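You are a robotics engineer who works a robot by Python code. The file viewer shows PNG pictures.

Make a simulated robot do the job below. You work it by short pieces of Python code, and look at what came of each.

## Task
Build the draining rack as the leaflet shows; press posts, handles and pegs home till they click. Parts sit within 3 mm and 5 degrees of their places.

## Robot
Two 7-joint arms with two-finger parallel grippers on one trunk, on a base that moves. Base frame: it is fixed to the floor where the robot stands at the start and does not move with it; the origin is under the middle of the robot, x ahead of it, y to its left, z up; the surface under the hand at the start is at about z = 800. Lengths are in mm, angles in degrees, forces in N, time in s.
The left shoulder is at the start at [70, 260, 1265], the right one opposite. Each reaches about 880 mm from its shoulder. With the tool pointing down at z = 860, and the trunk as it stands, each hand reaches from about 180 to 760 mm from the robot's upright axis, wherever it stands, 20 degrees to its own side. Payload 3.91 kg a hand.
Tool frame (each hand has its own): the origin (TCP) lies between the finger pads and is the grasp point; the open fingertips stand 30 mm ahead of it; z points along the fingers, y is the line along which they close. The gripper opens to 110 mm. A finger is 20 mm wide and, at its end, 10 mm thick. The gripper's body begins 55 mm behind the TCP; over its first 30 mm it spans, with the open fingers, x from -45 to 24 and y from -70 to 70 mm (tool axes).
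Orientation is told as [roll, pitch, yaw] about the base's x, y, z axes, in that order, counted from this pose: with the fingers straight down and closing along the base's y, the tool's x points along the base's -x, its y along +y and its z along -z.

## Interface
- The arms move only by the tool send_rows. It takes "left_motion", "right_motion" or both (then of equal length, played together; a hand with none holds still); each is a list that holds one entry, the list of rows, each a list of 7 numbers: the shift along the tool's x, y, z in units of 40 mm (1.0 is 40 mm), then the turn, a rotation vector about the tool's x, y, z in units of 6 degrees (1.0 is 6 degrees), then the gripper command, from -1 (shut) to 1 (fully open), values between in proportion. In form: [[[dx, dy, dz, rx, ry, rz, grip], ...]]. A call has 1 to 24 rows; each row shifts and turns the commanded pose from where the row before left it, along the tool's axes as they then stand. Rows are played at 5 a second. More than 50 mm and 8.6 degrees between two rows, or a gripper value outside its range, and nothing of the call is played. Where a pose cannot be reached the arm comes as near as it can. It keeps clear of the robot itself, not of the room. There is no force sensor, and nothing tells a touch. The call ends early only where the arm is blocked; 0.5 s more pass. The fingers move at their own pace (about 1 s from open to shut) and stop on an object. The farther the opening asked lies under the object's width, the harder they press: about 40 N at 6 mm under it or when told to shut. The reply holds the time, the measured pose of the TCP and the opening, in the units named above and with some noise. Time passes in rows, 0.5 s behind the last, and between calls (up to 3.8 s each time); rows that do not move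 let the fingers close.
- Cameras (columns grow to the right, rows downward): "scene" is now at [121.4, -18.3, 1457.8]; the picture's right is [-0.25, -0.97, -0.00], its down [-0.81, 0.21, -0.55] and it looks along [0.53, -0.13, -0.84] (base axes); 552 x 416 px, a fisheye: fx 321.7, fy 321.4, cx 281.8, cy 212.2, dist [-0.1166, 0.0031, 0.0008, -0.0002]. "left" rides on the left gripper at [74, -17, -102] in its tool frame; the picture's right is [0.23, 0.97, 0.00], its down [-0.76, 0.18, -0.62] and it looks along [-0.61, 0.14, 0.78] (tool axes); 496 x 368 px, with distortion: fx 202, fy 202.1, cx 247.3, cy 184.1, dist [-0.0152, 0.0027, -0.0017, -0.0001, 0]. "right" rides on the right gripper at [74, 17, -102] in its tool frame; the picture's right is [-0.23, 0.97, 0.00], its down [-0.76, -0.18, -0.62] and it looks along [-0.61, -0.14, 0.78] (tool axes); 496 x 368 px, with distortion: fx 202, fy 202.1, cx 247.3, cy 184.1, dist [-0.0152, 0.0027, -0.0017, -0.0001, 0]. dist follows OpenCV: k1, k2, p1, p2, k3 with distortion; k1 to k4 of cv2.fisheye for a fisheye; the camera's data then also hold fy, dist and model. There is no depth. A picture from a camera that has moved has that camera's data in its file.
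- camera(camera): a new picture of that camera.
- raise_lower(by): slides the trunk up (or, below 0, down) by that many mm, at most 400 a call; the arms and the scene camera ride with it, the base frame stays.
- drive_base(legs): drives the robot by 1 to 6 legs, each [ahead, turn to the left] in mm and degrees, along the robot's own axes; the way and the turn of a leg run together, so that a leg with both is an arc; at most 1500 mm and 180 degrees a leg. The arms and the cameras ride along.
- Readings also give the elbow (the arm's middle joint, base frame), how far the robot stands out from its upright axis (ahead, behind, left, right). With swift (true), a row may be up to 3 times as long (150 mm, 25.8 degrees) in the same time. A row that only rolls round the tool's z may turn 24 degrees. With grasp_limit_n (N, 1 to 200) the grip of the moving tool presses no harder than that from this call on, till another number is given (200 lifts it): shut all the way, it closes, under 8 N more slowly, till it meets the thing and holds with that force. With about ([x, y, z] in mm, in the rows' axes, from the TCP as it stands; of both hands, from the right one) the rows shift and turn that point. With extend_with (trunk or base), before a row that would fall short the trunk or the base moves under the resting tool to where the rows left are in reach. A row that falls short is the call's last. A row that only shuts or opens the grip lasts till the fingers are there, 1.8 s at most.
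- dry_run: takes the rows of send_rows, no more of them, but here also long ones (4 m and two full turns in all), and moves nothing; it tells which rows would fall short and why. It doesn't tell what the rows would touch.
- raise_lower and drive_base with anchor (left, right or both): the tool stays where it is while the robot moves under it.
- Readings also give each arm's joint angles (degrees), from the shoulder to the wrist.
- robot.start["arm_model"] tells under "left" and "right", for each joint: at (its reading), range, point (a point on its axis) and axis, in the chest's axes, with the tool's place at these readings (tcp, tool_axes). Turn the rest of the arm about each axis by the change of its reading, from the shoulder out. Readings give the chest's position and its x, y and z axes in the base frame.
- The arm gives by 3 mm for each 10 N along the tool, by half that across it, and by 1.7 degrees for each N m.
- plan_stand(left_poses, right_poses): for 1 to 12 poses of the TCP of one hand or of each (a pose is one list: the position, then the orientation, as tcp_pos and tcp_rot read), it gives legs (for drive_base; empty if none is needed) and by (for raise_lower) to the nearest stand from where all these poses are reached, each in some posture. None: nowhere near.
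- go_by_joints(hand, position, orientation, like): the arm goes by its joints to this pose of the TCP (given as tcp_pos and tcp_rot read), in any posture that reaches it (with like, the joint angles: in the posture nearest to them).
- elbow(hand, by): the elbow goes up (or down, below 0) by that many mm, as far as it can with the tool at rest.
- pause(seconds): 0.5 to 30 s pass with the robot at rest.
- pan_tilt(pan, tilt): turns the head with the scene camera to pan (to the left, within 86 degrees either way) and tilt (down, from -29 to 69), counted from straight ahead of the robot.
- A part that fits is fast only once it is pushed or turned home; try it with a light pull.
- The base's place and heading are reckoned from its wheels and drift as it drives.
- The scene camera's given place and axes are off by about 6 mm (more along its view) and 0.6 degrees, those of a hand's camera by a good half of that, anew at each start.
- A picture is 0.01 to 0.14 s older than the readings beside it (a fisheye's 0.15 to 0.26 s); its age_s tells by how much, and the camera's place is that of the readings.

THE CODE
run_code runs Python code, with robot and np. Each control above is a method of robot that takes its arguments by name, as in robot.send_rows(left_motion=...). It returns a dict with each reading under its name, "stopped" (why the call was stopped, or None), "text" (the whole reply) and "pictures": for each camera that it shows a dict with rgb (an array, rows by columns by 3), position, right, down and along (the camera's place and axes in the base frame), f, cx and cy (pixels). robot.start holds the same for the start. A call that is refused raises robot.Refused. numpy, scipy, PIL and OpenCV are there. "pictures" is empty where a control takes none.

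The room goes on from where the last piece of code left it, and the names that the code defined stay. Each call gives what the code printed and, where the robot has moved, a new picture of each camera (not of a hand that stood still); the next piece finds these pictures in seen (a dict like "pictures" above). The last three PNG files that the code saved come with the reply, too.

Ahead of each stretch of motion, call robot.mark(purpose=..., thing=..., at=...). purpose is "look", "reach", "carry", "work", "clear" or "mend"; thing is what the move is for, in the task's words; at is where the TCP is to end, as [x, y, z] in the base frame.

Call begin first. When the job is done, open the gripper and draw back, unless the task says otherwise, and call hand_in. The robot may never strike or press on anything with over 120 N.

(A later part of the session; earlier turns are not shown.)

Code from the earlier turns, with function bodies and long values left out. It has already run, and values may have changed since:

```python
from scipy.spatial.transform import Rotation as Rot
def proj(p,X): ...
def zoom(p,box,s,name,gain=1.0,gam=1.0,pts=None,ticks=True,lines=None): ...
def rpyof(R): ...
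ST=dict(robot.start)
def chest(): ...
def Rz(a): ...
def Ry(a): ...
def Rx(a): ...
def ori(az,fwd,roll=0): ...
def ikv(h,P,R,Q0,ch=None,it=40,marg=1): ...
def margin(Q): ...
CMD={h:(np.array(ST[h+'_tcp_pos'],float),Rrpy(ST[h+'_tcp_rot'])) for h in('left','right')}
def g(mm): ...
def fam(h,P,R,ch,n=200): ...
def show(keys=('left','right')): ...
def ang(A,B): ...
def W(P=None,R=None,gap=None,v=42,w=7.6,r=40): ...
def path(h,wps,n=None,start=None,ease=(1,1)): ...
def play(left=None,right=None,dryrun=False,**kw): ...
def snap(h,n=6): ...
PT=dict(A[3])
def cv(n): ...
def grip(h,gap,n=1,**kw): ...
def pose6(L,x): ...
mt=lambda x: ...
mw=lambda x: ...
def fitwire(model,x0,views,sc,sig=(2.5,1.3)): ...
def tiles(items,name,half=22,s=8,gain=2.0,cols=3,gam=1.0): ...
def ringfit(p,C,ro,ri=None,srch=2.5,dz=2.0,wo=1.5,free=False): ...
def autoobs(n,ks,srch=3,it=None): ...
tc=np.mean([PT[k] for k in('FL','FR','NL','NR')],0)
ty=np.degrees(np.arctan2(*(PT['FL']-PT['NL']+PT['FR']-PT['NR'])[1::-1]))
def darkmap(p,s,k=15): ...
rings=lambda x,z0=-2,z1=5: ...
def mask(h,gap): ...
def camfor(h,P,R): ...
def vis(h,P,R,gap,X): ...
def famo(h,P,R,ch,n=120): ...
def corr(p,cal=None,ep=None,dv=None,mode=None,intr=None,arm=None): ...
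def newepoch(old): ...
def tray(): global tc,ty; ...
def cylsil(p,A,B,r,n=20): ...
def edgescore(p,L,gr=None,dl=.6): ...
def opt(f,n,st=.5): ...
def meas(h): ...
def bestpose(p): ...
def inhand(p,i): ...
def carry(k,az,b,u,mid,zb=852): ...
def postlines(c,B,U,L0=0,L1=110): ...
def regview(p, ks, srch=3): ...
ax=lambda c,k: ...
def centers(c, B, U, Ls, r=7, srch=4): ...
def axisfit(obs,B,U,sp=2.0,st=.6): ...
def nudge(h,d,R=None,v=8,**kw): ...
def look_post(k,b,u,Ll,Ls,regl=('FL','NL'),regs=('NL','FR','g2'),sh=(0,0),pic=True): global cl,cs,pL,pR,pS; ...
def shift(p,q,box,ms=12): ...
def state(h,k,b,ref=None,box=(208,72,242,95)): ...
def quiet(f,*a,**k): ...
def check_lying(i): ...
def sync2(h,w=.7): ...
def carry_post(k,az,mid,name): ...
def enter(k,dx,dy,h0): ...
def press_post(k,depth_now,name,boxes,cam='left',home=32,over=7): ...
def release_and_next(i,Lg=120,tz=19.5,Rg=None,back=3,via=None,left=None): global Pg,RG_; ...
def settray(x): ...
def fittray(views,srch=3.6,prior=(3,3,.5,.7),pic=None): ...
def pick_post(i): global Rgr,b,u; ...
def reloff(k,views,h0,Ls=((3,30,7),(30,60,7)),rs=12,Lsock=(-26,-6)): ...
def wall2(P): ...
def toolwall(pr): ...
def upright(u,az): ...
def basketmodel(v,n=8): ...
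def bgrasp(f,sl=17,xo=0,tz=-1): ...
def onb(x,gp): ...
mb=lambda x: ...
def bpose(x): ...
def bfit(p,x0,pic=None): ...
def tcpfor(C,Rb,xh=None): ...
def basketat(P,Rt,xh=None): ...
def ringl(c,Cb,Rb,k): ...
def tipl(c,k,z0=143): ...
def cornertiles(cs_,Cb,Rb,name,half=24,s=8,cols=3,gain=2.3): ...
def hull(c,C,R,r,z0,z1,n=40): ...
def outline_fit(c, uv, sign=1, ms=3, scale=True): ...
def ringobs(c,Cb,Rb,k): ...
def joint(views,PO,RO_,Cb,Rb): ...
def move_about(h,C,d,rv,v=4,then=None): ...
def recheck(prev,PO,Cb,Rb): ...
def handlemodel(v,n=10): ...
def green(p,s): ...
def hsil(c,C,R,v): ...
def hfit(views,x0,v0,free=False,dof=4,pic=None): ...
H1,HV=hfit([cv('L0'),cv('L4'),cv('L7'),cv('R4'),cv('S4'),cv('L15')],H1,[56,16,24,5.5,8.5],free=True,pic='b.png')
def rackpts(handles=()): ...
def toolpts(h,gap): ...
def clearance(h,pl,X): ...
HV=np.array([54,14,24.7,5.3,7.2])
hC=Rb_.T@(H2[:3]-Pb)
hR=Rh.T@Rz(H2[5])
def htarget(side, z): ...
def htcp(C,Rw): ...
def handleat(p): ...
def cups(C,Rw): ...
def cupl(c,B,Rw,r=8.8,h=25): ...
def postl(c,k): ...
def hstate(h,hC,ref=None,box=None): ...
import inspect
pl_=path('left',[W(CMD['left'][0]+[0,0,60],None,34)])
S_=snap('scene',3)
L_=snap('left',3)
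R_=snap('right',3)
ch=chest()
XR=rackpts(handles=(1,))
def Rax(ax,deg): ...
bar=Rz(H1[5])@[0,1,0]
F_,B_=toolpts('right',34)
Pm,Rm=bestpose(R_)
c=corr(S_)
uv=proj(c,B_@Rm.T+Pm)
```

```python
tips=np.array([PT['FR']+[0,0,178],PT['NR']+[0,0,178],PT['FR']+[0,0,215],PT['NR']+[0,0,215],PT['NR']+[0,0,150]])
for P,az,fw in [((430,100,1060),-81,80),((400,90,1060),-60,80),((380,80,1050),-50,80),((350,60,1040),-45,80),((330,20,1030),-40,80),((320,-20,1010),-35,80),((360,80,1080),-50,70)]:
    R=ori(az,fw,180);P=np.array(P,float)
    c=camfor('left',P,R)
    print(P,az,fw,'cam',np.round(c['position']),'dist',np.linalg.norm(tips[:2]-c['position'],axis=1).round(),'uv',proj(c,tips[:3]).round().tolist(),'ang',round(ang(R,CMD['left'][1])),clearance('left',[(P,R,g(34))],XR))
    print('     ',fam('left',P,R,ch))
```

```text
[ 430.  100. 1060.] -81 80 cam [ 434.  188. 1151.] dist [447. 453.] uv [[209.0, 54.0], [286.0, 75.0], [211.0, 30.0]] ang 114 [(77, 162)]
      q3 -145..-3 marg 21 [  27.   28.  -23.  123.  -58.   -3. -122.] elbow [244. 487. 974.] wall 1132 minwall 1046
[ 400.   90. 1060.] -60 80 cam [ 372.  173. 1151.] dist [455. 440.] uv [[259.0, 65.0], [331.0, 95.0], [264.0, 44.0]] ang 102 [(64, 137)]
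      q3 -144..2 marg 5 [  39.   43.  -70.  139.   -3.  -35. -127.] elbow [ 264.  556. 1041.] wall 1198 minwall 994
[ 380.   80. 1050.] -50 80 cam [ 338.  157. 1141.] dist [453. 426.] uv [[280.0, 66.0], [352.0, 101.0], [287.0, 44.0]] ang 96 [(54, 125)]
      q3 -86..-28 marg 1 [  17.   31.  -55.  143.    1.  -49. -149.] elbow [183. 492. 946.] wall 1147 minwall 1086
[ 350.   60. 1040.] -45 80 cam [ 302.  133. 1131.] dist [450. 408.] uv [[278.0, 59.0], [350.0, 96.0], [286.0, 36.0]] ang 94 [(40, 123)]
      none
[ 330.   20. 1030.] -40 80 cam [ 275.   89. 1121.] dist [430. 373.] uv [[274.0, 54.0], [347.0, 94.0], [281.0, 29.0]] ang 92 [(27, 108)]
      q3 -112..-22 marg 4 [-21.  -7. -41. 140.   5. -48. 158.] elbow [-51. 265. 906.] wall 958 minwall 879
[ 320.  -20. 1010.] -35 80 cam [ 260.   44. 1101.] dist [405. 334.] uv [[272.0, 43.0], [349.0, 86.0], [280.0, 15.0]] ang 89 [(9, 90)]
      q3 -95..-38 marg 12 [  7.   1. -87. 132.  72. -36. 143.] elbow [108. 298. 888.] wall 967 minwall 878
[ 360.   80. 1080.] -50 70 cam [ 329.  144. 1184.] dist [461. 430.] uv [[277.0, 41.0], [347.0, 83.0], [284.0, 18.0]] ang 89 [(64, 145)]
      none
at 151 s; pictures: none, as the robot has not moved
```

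```python
qL=np.array(ST['left_joint angles'],float)
print(vis('left',np.array([430,100,1060.]),ori(-81,80,180),34,tips))
print(ikv('left',CMD['left'][0],CMD['left'][1],qL[None],ch))
res=[]
R0=CMD['left'][1]
for P in [(430,90,1070),(470,90,1070),(390,90,1070),(430,120,1100),(470,120,1100)]:
    P=np.array(P,float)
    for rx in (-30,-45,-60,-75):
        for ry in (0,-15,-30,-45):
            for rz in (0,20,40,60):
                R=Rz(rz)@Rx(rx)@Ry(ry)@R0
                uv=proj(camfor('left',P,R),tips)
                if not (np.all(uv[:,1]>25) and np.all(uv[:,1]<190) and np.all(uv[:,0]>30) and np.all(uv[:,0]<466)): continue
                res.append((ang(R,R0),tuple(P),rx,ry,rz,R))
res.sort(key=lambda a:a[0])
print(len(res))
for a in res[:40:2]:
    P=np.array(a[1]);R=a[5]
    Q,e=ikv('left',P,R,qL[None],ch)[:2]
    c=camfor('left',P,R)
    print(round(a[0]),a[1:5],'vis',np.min(vis('left',P,R,34,tips)),'cam',np.round(c['position']),proj(c,tips[:2]).round().tolist(),Q.round(),np.round(e,1),margin('left',Q).round())
```

```text
[(209, 53, 51), (286, 74, 71), (211, 29, 28), (293, 53, 51), (281, 88, 58)]
(array([[ 114.29,   -9.71, -112.35,   91.49,  -62.71,   23.24,   23.28]]), array([0.]), array([[[  58.13,  252.21, 1263.57],
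        [  60.99,  324.55, 1263.51],
        [ 162.12,  301.32, 1309.57],
        [ 397.44,  219.12, 1404.19],
        [ 414.66,    1.81, 1318.61],
        [ 444.37,   -5.74, 1247.33],
        [ 444.27,   -5.74, 1192.33]]]))
52
Traceback (most recent call last):
  File "code103", line 21, in <module>
    print(round(a[0]),a[1:5],'vis',np.min(vis('left',P,R,34,tips)),'cam',np.round(c['position']),proj(c,tips[:2]).round().tolist(),Q.round(),np.round(e,1),margin('left',Q).round())
                                                                                                                                                           ~~~~~~^^^^^^^^^^
TypeError: margin() takes 1 positional argument but 2 were given
at 151 s; pictures: none, as the robot has not moved
```

```python
for a in res[:52:2]:
    P=np.array(a[1]);R=a[5]
    Q,e=ikv('left',P,R,qL[None],ch)[:2]
    c=camfor('left',P,R)
    print(round(a[0]),P,a[2:5],'vis',min(v[2] for v in vis('left',P,R,34,tips)),'cam',np.round(c['position']),proj(c,tips[:2]).round().tolist(),Q.round(),np.round(e,1),margin(Q).round())
```

```text
30 [ 430.  120. 1100.] (-30, 0, 0) vis 39 cam [ 501.  195. 1173.] [[431.0, 73.0], [368.0, 152.0]] [[ 109.   32. -103.  123.  -49.    9.   17.]] [0.] [21.]
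33 [ 390.   90. 1070.] (-30, -15, 0) vis 47 cam [ 432.  173. 1155.] [[418.0, 82.0], [369.0, 169.0]] [[ 107.   22. -103.  138.  -54.  -21.   37.]] [0.] [6.]
45 [ 430.   90. 1070.] (-45, 0, 0) vis 43 cam [ 501.  182. 1121.] [[390.0, 50.0], [334.0, 135.0]] [[  96.   36. -100.  123.  -37.    1.    8.]] [0.] [21.]
45 [ 430.  120. 1100.] (-45, 0, 0) vis 42 cam [ 501.  212. 1151.] [[376.0, 48.0], [327.0, 127.0]] [[100.  41. -99. 125. -39.   6.   9.]] [0.] [19.]
47 [ 430.   90. 1070.] (-45, -15, 0) vis 10 cam [ 472.  192. 1131.] [[352.0, 93.0], [316.0, 167.0]] [[ 95.  35. -99. 132. -39. -22.  15.]] [0.] [12.]
47 [ 430.  120. 1100.] (-45, -15, 0) vis 9 cam [ 472.  222. 1161.] [[340.0, 93.0], [309.0, 160.0]] [[100.  41. -98. 134. -41. -16.  16.]] [0.] [10.]
49 [ 390.   90. 1070.] (-45, 0, 20) vis 11 cam [ 425.  200. 1121.] [[361.0, 101.0], [310.0, 166.0]] [[ 95.  33. -97. 139. -46. -26.  38.]] [0.] [5.]
54 [ 390.   90. 1070.] (-45, -30, 0) vis 0 cam [ 401.  197. 1136.] [[334.0, 109.0], [310.0, 180.0]] [[ 118.   15. -138.  143.   -7.  -53.   24.]] [11.8] [1.]
60 [ 470.   90. 1070.] (-60, 0, 0) vis 19 cam [ 541.  192. 1095.] [[326.0, 55.0], [287.0, 130.0]] [[ 87.  41. -99. 115. -23.   9.  -4.]] [0.] [29.]
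62 [ 430.   90. 1070.] (-60, -15, 0) vis 0 cam [ 472.  204. 1103.] [[309.0, 77.0], [279.0, 149.0]] [[ 81.  43. -93. 132. -24. -21.  -2.]] [0.] [12.]
62 [ 390.   90. 1070.] (-60, -15, 0) vis 17 cam [ 432.  204. 1103.] [[320.0, 54.0], [287.0, 132.0]] [[ 79.  44. -93. 139. -25. -28.   0.]] [0.] [5.]
62 [ 470.  120. 1100.] (-60, -15, 0) vis 0 cam [ 512.  234. 1133.] [[289.0, 96.0], [264.0, 159.0]] [[ 88.  47. -95. 126. -24. -10.  -0.]] [0.] [18.]
63 [ 470.   90. 1070.] (-60, 0, 20) vis 0 cam [ 502.  210. 1095.] [[294.0, 115.0], [258.0, 175.0]] [[ 84.  42. -97. 125. -23. -18.   9.]] [0.] [19.]
63 [ 430.  120. 1100.] (-60, 0, 20) vis 0 cam [ 462.  240. 1125.] [[294.0, 94.0], [260.0, 154.0]] [[ 86.  48. -93. 136. -28. -20.  14.]] [0.] [8.]
66 [ 430.   90. 1070.] (-60, -30, 0) vis 0 cam [ 441.  210. 1106.] [[287.0, 118.0], [266.0, 184.0]] [[ 73.  41. -89. 138. -24. -46.  -4.]] [0.] [6.]
66 [ 430.  120. 1100.] (-60, -30, 0) vis 0 cam [ 441.  240. 1136.] [[276.0, 118.0], [257.0, 180.0]] [[ 83.  46. -94. 142. -24. -41.   3.]] [0.] [2.]
75 [ 470.   90. 1070.] (-75, 0, 0) vis 29 cam [ 541.  195. 1068.] [[282.0, 31.0], [250.0, 112.0]] [[ 77.  44. -96. 113.  -9.  15. -11.]] [0.] [31.]
76 [ 430.   90. 1070.] (-75, -15, 0) vis 10 cam [ 472.  209. 1072.] [[269.0, 59.0], [242.0, 134.0]] [[ 66.  47. -89. 129.  -8. -14. -15.]] [0.] [15.]
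76 [ 390.   90. 1070.] (-75, -15, 0) vis 27 cam [ 432.  209. 1072.] [[278.0, 35.0], [249.0, 116.0]] [[ 63.  48. -89. 136.  -7. -20. -18.]] [0.] [8.]
76 [ 470.  120. 1100.] (-75, -15, 0) vis 0 cam [ 512.  239. 1102.] [[248.0, 78.0], [227.0, 144.0]] [[ 75.  51. -92. 125.  -8.  -5. -10.]] [0.] [19.]
77 [ 470.   90. 1070.] (-75, 0, 20) vis 0 cam [ 501.  212. 1068.] [[256.0, 96.0], [228.0, 161.0]] [[ 70.  46. -92. 124.  -5. -15.  -9.]] [0.] [20.]
77 [ 430.  120. 1100.] (-75, 0, 20) vis 0 cam [ 461.  242. 1098.] [[252.0, 74.0], [226.0, 139.0]] [[ 70.  53. -88. 135.  -9. -18.  -6.]] [0.] [9.]
80 [ 430.   90. 1070.] (-75, -30, 0) vis 0 cam [ 441.  216. 1074.] [[250.0, 105.0], [230.0, 171.0]] [[ 52.  44. -78. 136.  -4. -36. -26.]] [0.] [8.]
80 [ 430.  120. 1100.] (-75, -30, 0) vis 0 cam [ 441.  246. 1104.] [[238.0, 104.0], [220.0, 167.0]] [[ 63.  51. -86. 140.  -2. -34. -18.]] [0.] [4.]
81 [ 430.   90. 1070.] (-75, -15, 20) vis 0 cam [ 429.  216. 1072.] [[248.0, 119.0], [223.0, 182.0]] [[ 50.  42. -75. 138.  -5. -44. -22.]] [0.] [6.]
81 [ 430.  120. 1100.] (-75, -15, 20) vis 0 cam [ 429.  246. 1102.] [[236.0, 118.0], [213.0, 177.0]] [[ 63.  49. -85. 142.  -3. -42. -14.]] [0.] [2.]
at 151 s; pictures: none, as the robot has not moved
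```

```python
PLpark=np.array([450,85,1080.]); RLpark=Rx(-48)@CMD['left'][1]
robot.mark(purpose='clear',thing='left handle',at=PLpark.tolist())
nudge('left',[0,0,-3])
grip('left',34)
P0,R0=CMD['left']
pl=path('left',[W(P0+[0,0,52],R0,r=18),W(PLpark,RLpark)])
print(len(pl),clearance('left',pl,XR))
play(left=pl)
show()
```

```text
left 1 rows; cmd [ 444.3   -5.7 1054.4] err [0.7 1.  0.1] [ 0.33 -0.15  0.26] gap 10.3 q [ 114  -10 -112   92  -63   23   24] elbow [ 400  218 1401] wall 842 chest z 1263.5
left gap 34.3 tcp [443.9, -4.6, 1055.3] [-0.2, 0.2, -170.8] err [-0.4  1.1  0.9] None
9 [(17, 77), (26, 106), (26, 109), (25, 109), (28, 112), (34, 118), (43, 126), (52, 134), (56, 138)]
left 9 rows; cmd [ 450.   85. 1080.] err [0.5 2.7 0.8] [-0.02 -0.24  0.39] gap 34.3 q [  98   36 -103  119  -32    4    6] elbow [ 393  510 1303] wall 1133 chest z 1265.6
t 154.7 stopped None base [-18.7, 69.5, -2.3] chest [-18.3, 66.6, 1265.6]
  left [450.5, 87.7, 1080.8] [47.7, -6.4, -173.6] gap 34.3 q [97.7, 36.1, -103.2, 119.4, -31.5, 4.1, 6.5] elbow [393.2, 510.3, 1303.3] wall 1133
  right [478.4, -335.1, 1015.7] [-0.8, 71.9, -102.8] gap 34.4 q [83.2, 70.4, -112.9, 86.6, -7.7, 58.1, -122.8] elbow [178.6, -547.6, 1236.7] wall 120
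at 155 s; pictures: scene, left
```

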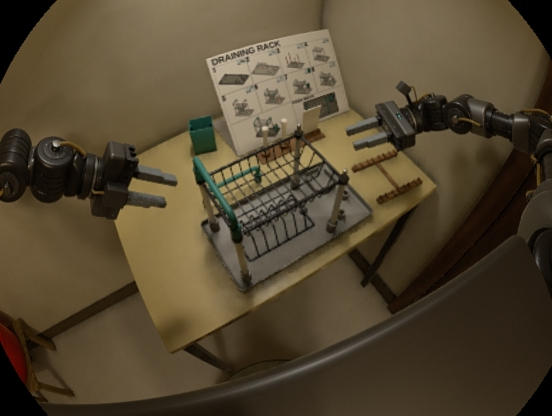

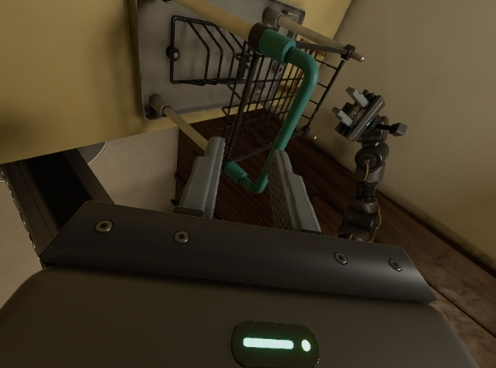

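```python
S30=snap('scene',6); L30=snap('left',6); R30=snap('right',6)
cS,cL,cR=corr(S30),corr(L30),corr(R30)
tp=np.array([PT[k]+[0,0,178] for k in ('FR','NR')])
zoom(L30,(220,0,400,200),5,'l.png',gain=2.0,pts=proj(cL,tp))
zoom(S30,(170,100,400,300),5,'s.png',gain=1.5,pts=proj(cS,np.vstack([tp,H1[:3]+[0,0,54]])))
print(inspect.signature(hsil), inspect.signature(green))
x_=hfit([cR,cS],H1,HV,pic='h.png'); print(x_)
```

```text
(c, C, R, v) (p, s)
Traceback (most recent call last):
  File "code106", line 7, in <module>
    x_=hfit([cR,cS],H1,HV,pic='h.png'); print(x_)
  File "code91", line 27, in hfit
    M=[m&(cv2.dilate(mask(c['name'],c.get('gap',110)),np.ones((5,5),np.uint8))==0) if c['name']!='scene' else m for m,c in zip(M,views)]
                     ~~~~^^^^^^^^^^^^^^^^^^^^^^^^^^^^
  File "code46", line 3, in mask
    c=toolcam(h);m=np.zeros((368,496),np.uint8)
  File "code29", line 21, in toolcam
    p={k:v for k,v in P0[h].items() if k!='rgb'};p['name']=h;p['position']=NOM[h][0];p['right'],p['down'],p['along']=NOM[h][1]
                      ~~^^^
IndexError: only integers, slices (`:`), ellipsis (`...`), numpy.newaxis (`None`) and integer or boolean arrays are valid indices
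at 155 s; pictures: l.png, s.png
```

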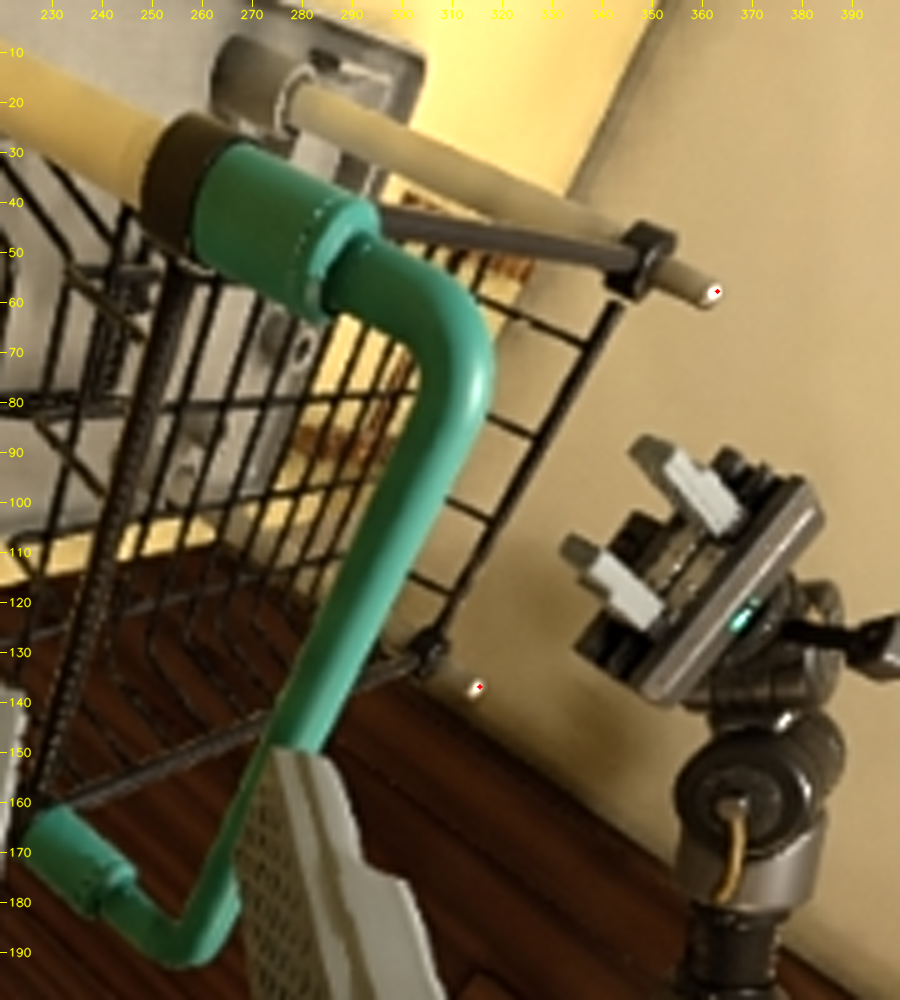

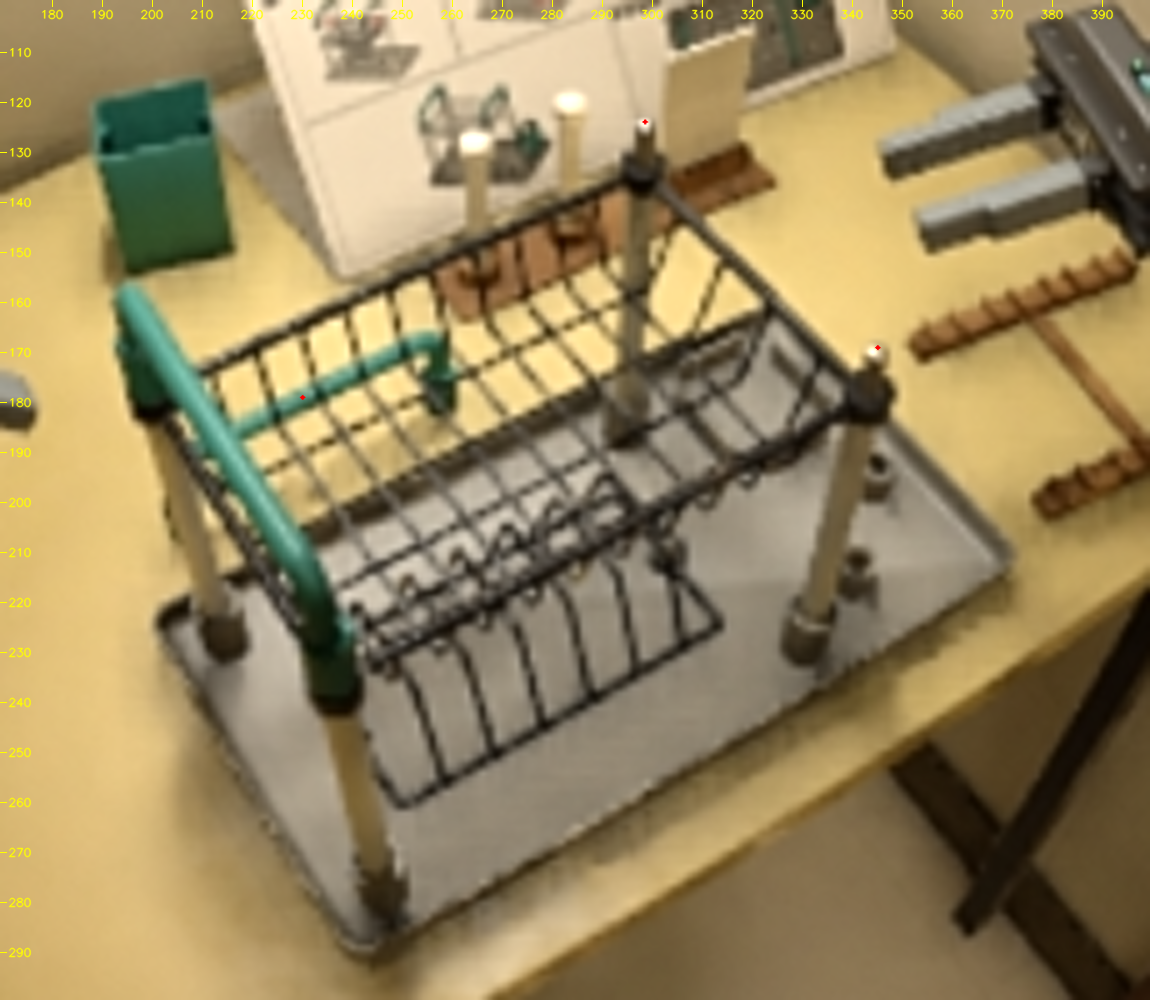

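```python
P0=robot.start['pictures']
print(P0.keys(), P0['left'].keys())
# list of globals that helper functions rely on
used=set()
def names(c):
    s=set(c.co_names)
    for k in c.co_consts:
        if hasattr(k,'co_names'): s|=names(k)
    return s
import types
G=globals()
for n,f_ in list(G.items()):
    if isinstance(f_,types.FunctionType) and f_.__code__.co_filename.startswith('code'):
        for m in names(f_.__code__):
            if m in G and not isinstance(G[m],(types.FunctionType,types.ModuleType)): used.add(m)
print(sorted(used))
c0=cv('R0'); print(c0['position'])
x_=hfit([cR,cS],H1,HV,pic='h.png'); print(x_)
```

```text
dict_keys(['scene', 'right', 'left']) dict_keys(['position', 'right', 'down', 'along', 'f', 'cx', 'cy', 'fy', 'dist', 'model', 'age_s', 'rgb'])
['A0', 'AM', 'ARM', 'B0', 'BK', 'BL', 'BR', 'CAL', 'CAMOFF', 'CAMS', 'CMD', 'DV', 'EP', 'FING', 'GPB', 'GRIP', 'INTR', 'LOG', 'MODE', 'NOM', 'P0', 'PNEAR', 'PT', 'PU', 'PYAW', 'Pg', 'R17', 'RECT', 'RG', 'RGP', 'RG_', 'RH', 'RI', 'RINGS', 'RK', 'RO', 'RR', 'RT0', 'Rgr', 'Rot', 'SAMEZ', 'ST', 'T', 'TM', 'TP', 'VIEWS', 'XH', 'Z', 'b', 'cKDTree', 'c_', 'cl', 'cs', 'hC', 'hR', 'pL', 'pR', 'pS', 'robot', 'roll', 'tc', 'ty', 'u', 'v', 'vs', 'x']
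[ 370.7  -433.77 1160.39]
handle [602.74 -69.5  803.36   0.     0.     8.95] [54.  14.  24.7  5.3  7.2] rms 0.309
(array([602.74, -69.5 , 803.36,   0.  ,   0.  ,   8.95]), array([54. , 14. , 24.7,  5.3,  7.2]))
at 155 s; pictures: h.png
```

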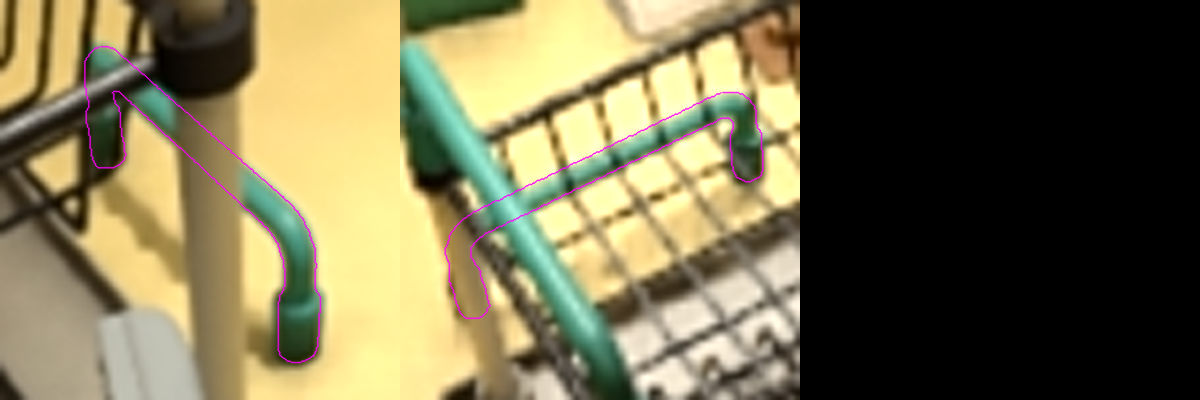

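```python
H1=np.array([602.9,-69.0,803.0,0,0,9.1])
bar=Rz(H1[5])@[0,1,0]
RG1=Rax(bar,3)@ori(H1[5],0,270)
PG1=np.array([H1[0],H1[1],858.5])+np.array([0.1,0,0])
Pa,Ra=CMD['right']
def slerp(Ra,Rb,t): return Rot.from_rotvec(t*Rot.from_matrix(Rb@Ra.T).as_rotvec()).as_matrix()@Ra
pl=path('right',[W([505,-320,1075],slerp(Ra,RG1,0.35),34,r=40),W([590,-190,1090],slerp(Ra,RG1,0.85),r=60),W(PG1-RG1[:,2]*195,RG1,r=50),W(PG1-RG1[:,2]*48,RG1)])
print(len(pl),clearance('right',pl,XR), [round(toolwall(p)) for p in pl[:1]] if False else '')
for p in pl: print(p[0].round(), np.round(rpyof(p[1])))
play(right=pl,dryrun=True)
```

```text
16 [(67, 128), (71, 130), (77, 135), (79, 139), (68, 140), (52, 137), (43, 126), (36, 119), (45, 113), (64, 110), (61, 117), (53, 92), (45, 69), (45, 33), (45, 19), (49, 19)] 
[ 481. -333. 1022.] [   1.   69. -100.]
[ 487. -330. 1036.] [  2.  63. -97.]
[ 495. -325. 1053.] [  3.  56. -95.]
[ 505. -316. 1067.] [  3.  49. -93.]
[ 518. -299. 1076.] [  3.  41. -91.]
[ 535. -275. 1080.] [  2.  34. -89.]
[ 552. -249. 1083.] [  1.  27. -88.]
[ 569. -221. 1086.] [  1.  20. -86.]
[ 585. -186. 1084.] [ -1.  12. -84.]
[ 598. -147. 1077.] [ -2.   7. -83.]
[ 606. -107. 1065.] [ -2.   3. -82.]
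[ 611.  -76. 1039.] [ -3.   1. -81.]
[610. -68. 998.] [ -3.   0. -81.]
[608. -68. 957.] [ -3.   0. -81.]
[606. -68. 923.] [ -3.   0. -81.]
[605. -69. 906.] [ -3.   0. -81.]
16 rows: every row is in reach
at 155 s; pictures: scene
```

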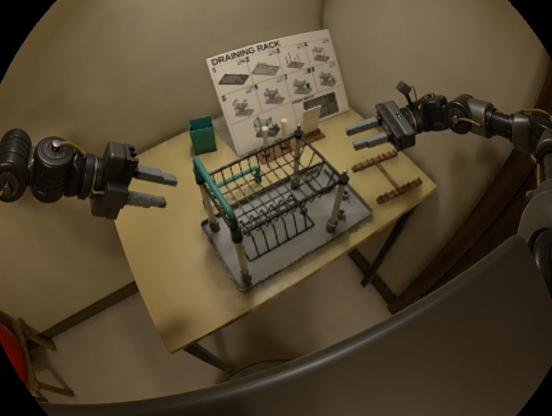

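```python
robot.mark(purpose='reach',thing='second handle',at=PG1.tolist())
pl=path('right',[W([505,-320,1075],slerp(Ra,RG1,0.35),34,r=40),W([592,-190,1090],slerp(Ra,RG1,0.85),r=60),W(PG1-RG1[:,2]*195,RG1,r=50),W(PG1-RG1[:,2]*48,RG1,v=32)])
play(right=pl)
R31=snap('right',6); S31=snap('scene',4)
cR31=corr(R31)
zoom(R31,(0,0,496,368),2,'r.png',gain=1.4)
x_=hfit([cR31,cR],H1,HV,pic='h.png'); print(x_)
x_=hfit([cR31],H1,HV); print(x_)
```

```text
right 17 rows; cmd [605.5 -68.6 906.4] err [-0.1  0.4 -0.8] [-0.13  0.18 -0.  ] gap 34.4 q [  93   -2 -129   53  -61   26 -132] elbow [ 422 -178 1262] wall 449 chest z 1264.6
handle [602.87 -67.65 803.45   0.     0.     9.11] [54.  14.  24.7  5.3  7.2] rms 0.224
(array([602.87, -67.65, 803.45,   0.  ,   0.  ,   9.11]), array([54. , 14. , 24.7,  5.3,  7.2]))
handle [602.75 -67.49 803.24   0.     0.     9.06] [54.  14.  24.7  5.3  7.2] rms 0.130
(array([602.75, -67.49, 803.24,   0.  ,   0.  ,   9.06]), array([54. , 14. , 24.7,  5.3,  7.2]))
at 159 s; pictures: scene, right, r.png, h.png
```

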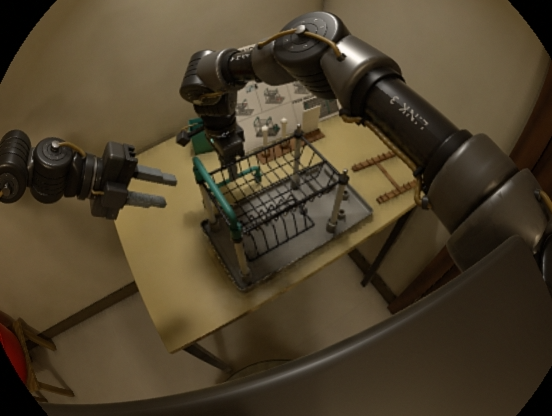

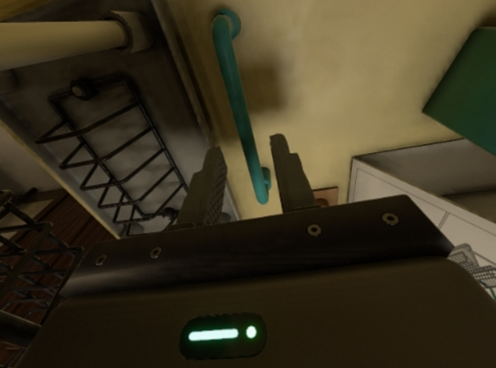

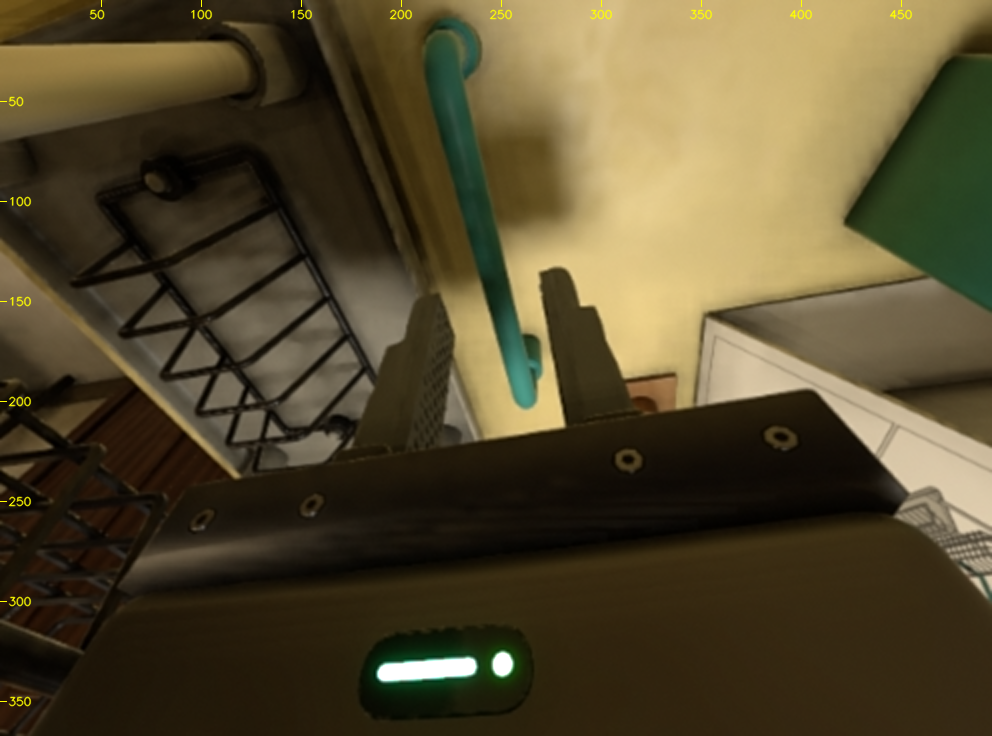

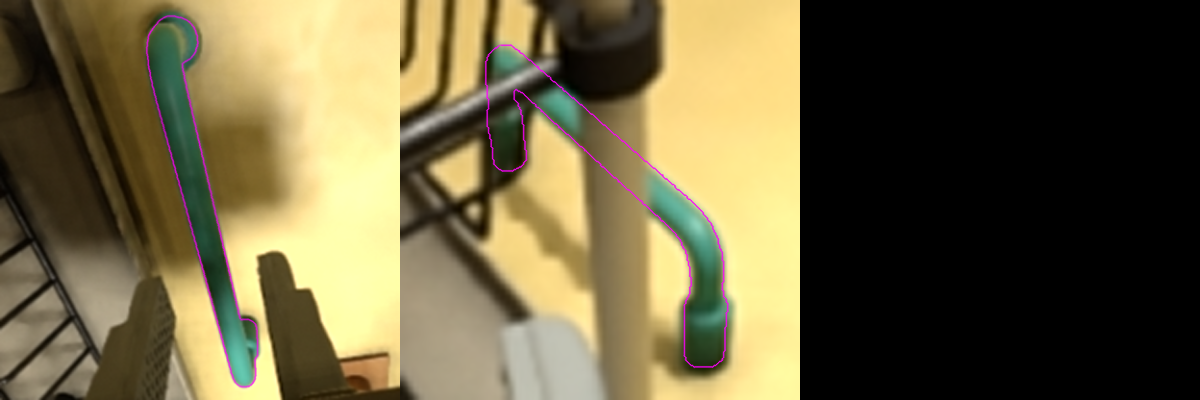

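```python
H1=np.array([602.8,-67.6,803.2,0,0,9.07])
bar=Rz(H1[5])@[0,1,0]
RG1=Rax(bar,3)@ori(H1[5],0,270)
PG1=np.array([H1[0]+0.1,H1[1],858.5])
robot.mark(purpose='reach',thing='second handle',at=PG1.tolist())
play(right=path('right',[W(PG1,RG1,v=22)]))
R32=snap('right',6); cR32=corr(R32)
xh,_=hfit([cR32],H1,HV,pic='h.png')
Pb,Rb=bestpose(R32)
print('tcp',R32['tcp'][0],'best',Pb, 'handle base in tool',Rb.T@(xh[:3]-Pb),'bar in tool',Rb.T@(xh[:3]+[0,0,54]-Pb), 'dir',Rb.T@Rz(xh[5])@[0,1,0])
zoom(R32,(0,0,496,368),2,'r.png',gain=1.8)
```

```text
right 4 rows; cmd [602.9 -67.6 858.5] err [-0.6 -0.2  0.8] [-0.13  0.18  0.03] gap 34.4 q [  88   -3 -131   48  -58   26 -132] elbow [ 416 -168 1226] wall 459 chest z 1264.6
handle [602.84 -68.01 802.45   0.     0.     9.05] [54.  14.  24.7  5.3  7.2] rms 0.179
tcp [602.3 -67.8 859.3] best [602.77 -68.44 858.93] handle base in tool [ 0.52  3.28 56.38] bar in tool [0.42 0.28 2.47] dir [ 1.  0. -0.]
at 160 s; pictures: scene, right, h.png, r.png
```

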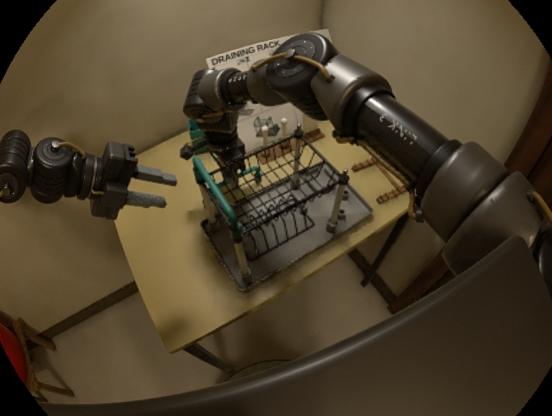

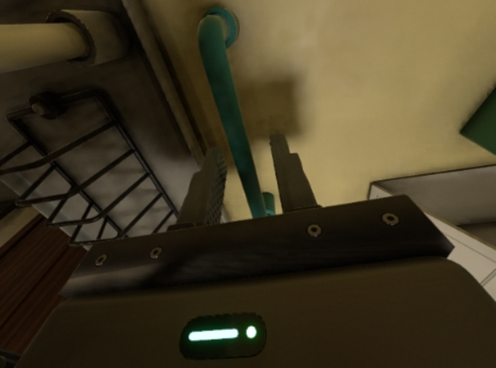

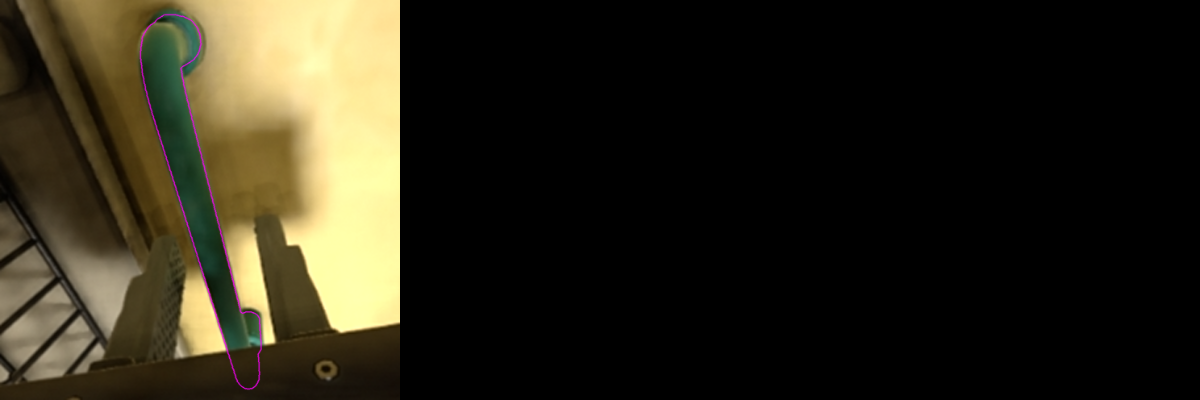

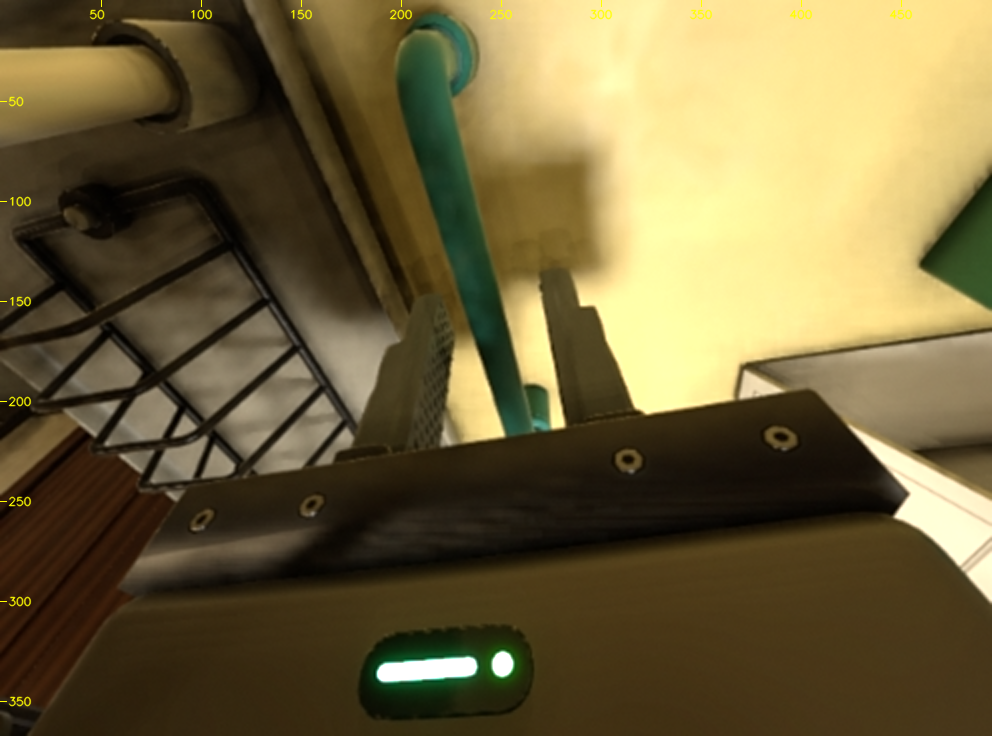

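```python
grip('right',0)
R33=snap('right',6); cR33=corr(R33)
print(shift(R32,R33,(200,5,245,50)))
xh2,_=hfit([cR33],xh,HV,pic='h.png')
Pb2,Rb2=bestpose(R33)
print('handle base in tool',Rb2.T@(xh2[:3]-Pb2),'bar in tool',Rb2.T@(xh2[:3]+[0,0,54]-Pb2))
zoom(R33,(150,0,330,240),4,'r.png',gain=1.8)
```

```text
right gap 10.7 tcp [604.4, -68.3, 859.2] [-3.2, -0.1, -80.9] err [ 1.5 -0.7  0.7] None
(array([-0.21, -0.22]), 1.0)
handle [605.01 -67.82 804.79   0.     0.     9.27] [54.  14.  24.7  5.3  7.2] rms 0.194
handle base in tool [ 0.47  3.95 53.99] bar in tool [0.37 0.94 0.08]
at 161 s; pictures: scene, right, h.png, r.png
```

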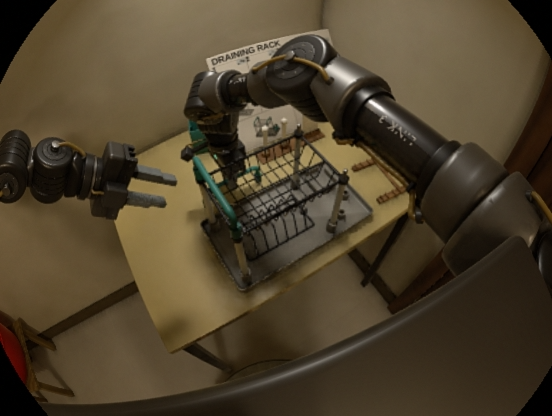

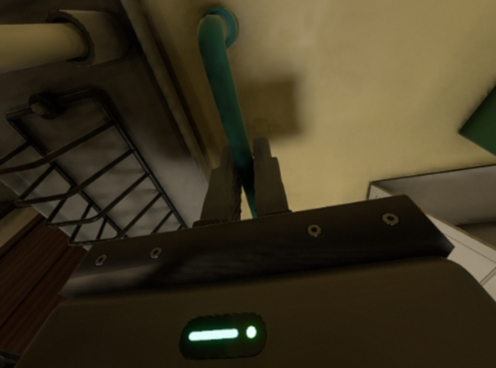

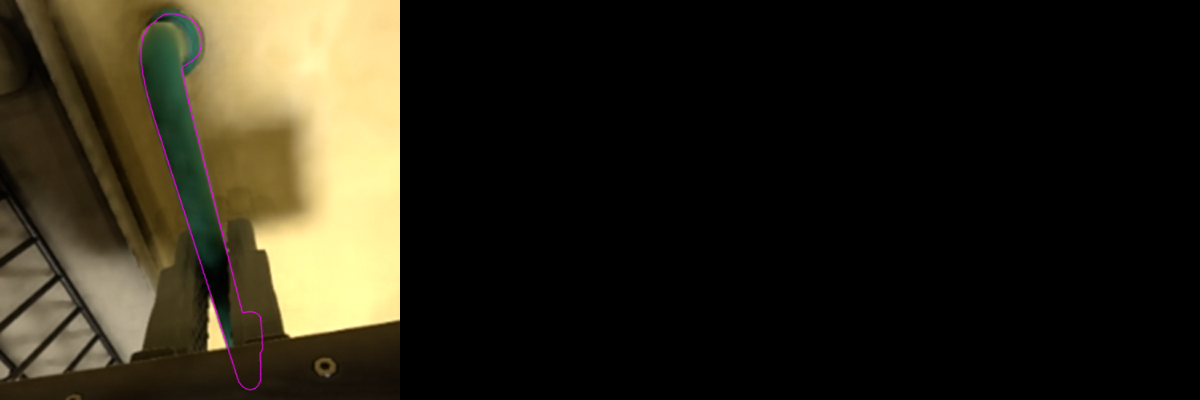

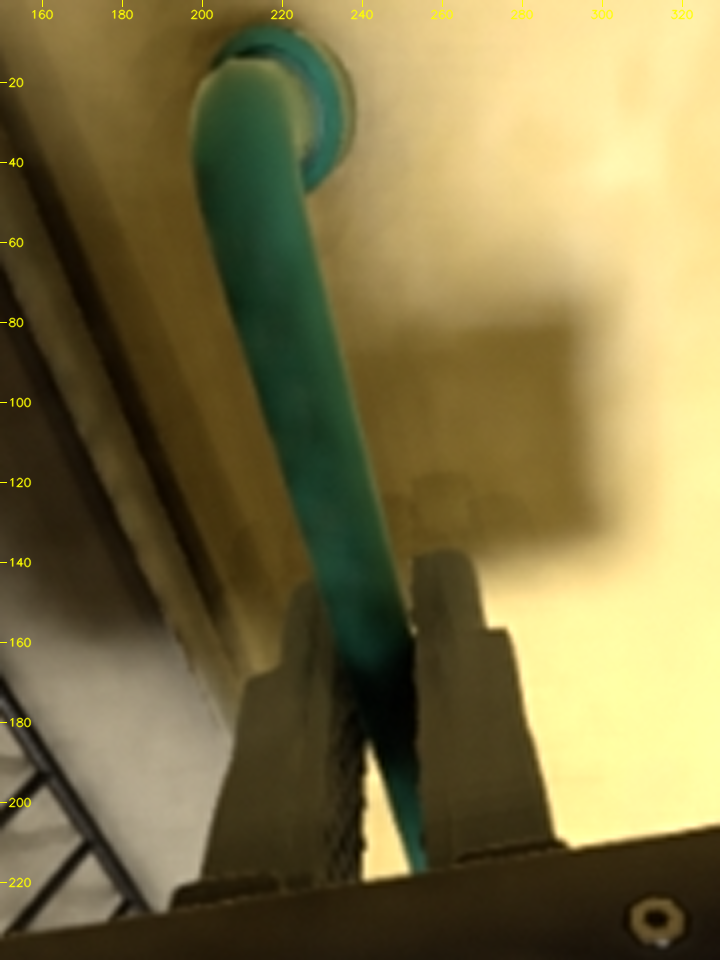

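```python
hC=np.array([0.45,3.1,56.3]); hR=RG1.T@Rz(H1[5])
Ct,Rt=htarget(-1,1017.5+11)
Ph,Rh=htcp(Ct,Rt); print(Ct,Ph,rpyof(Rh))
pl=path('right',[W(PG1-RG1[:,2]*215,RG1,v=38,r=45),W([560,-165,1108],slerp(RG1,Rh,0.55),r=50,w=8.3),W(Ph+[0,0,16],Rh,r=10,w=8.3),W(Ph,Rh,v=14)])
from scipy.spatial import cKDTree
tr=cKDTree(XR)
def hpts(P,R):
    C=P+R@hC; Rw=R@hR
    L=[C+Rw@[0,s*75,z] for s in (1,-1) for z in (0,12,25,40)]+[C+Rw@[0,y,54] for y in range(-60,61,20)]
    return np.array(L)
for p,c_2 in zip(pl,clearance('right',pl,XR)): print(p[0].round(), np.round(rpyof(p[1])),c_2,round(tr.query(hpts(p[0],p[1]))[0].min()))
play(right=pl,dryrun=True)
```

```text
[ 480.4  -232.92 1028.5 ] [ 479.93 -232.84 1084.89] [  -3.      0.   -171.06]
[604. -67. 873.] [ -3.   0. -81.] (74, 19) 73
[605. -67. 902.] [ -3.   0. -81.] (67, 19) 75
[607. -67. 938.] [ -3.   0. -81.] (62, 21) 77
[609. -67. 975.] [ -3.   0. -81.] (62, 49) 78
[ 611.  -66. 1011.] [ -3.   0. -81.] (65, 72) 80
[ 611.  -68. 1047.] [ -3.   0. -82.] (74, 91) 79
[ 605.  -82. 1074.] [ -3.   0. -89.] (80, 112) 68
[ 597.  -98. 1084.] [ -3.   0. -97.] (81, 123) 57
[ 588. -114. 1090.] [  -3.    0. -105.] (80, 132) 41
[ 579. -130. 1095.] [  -3.    0. -113.] (81, 140) 32
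[ 569. -145. 1100.] [  -3.    0. -121.] (83, 138) 37
[ 558. -160. 1103.] [  -3.    0. -129.] (72, 138) 52
[ 546. -175. 1105.] [  -3.    0. -137.] (66, 140) 61
[ 532. -188. 1105.] [  -3.    0. -145.] (64, 140) 61
[ 517. -202. 1104.] [  -3.    0. -153.] (63, 139) 54
[ 501. -215. 1103.] [  -3.    0. -160.] (68, 140) 38
[ 485. -228. 1101.] [  -3.    0. -168.] (79, 142) 28
[ 480. -233. 1090.] [  -3.    0. -171.] (72, 130) 16
[ 480. -233. 1085.] [  -3.    0. -171.] (66, 125) 11
19 rows: every row is in reach
at 161 s; pictures: scene
```

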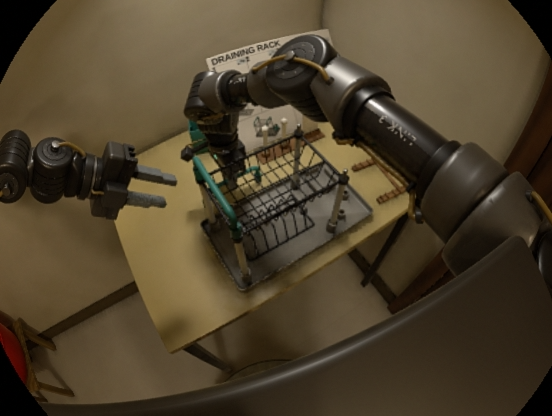

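```python
robot.mark(purpose='carry',thing='second handle',at=(Ph-[0,0,31]).tolist())
play(right=pl)
R34=snap('right',8); S34=snap('scene',8); L34=snap('left',8)
cR34,cS34,cL34=corr(R34),corr(S34),corr(L34)
print('slip',shift(R33,R34,(195,5,245,120)))
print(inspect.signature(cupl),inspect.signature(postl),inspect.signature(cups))
zoom(R34,(0,0,496,368),2,'r.png',gain=1.4)
zoom(L34,(280,0,420,170),6,'l.png',gain=2.0)
zoom(S34,(270,80,380,200),8,'s.png',gain=1.5)
```

```text
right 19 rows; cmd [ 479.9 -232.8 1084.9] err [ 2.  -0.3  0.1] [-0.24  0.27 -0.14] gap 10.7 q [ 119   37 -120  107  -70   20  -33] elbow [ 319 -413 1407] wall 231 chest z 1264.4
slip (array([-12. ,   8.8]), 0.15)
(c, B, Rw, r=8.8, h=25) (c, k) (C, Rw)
at 165 s; pictures: scene, right, r.png, l.png, s.png
```

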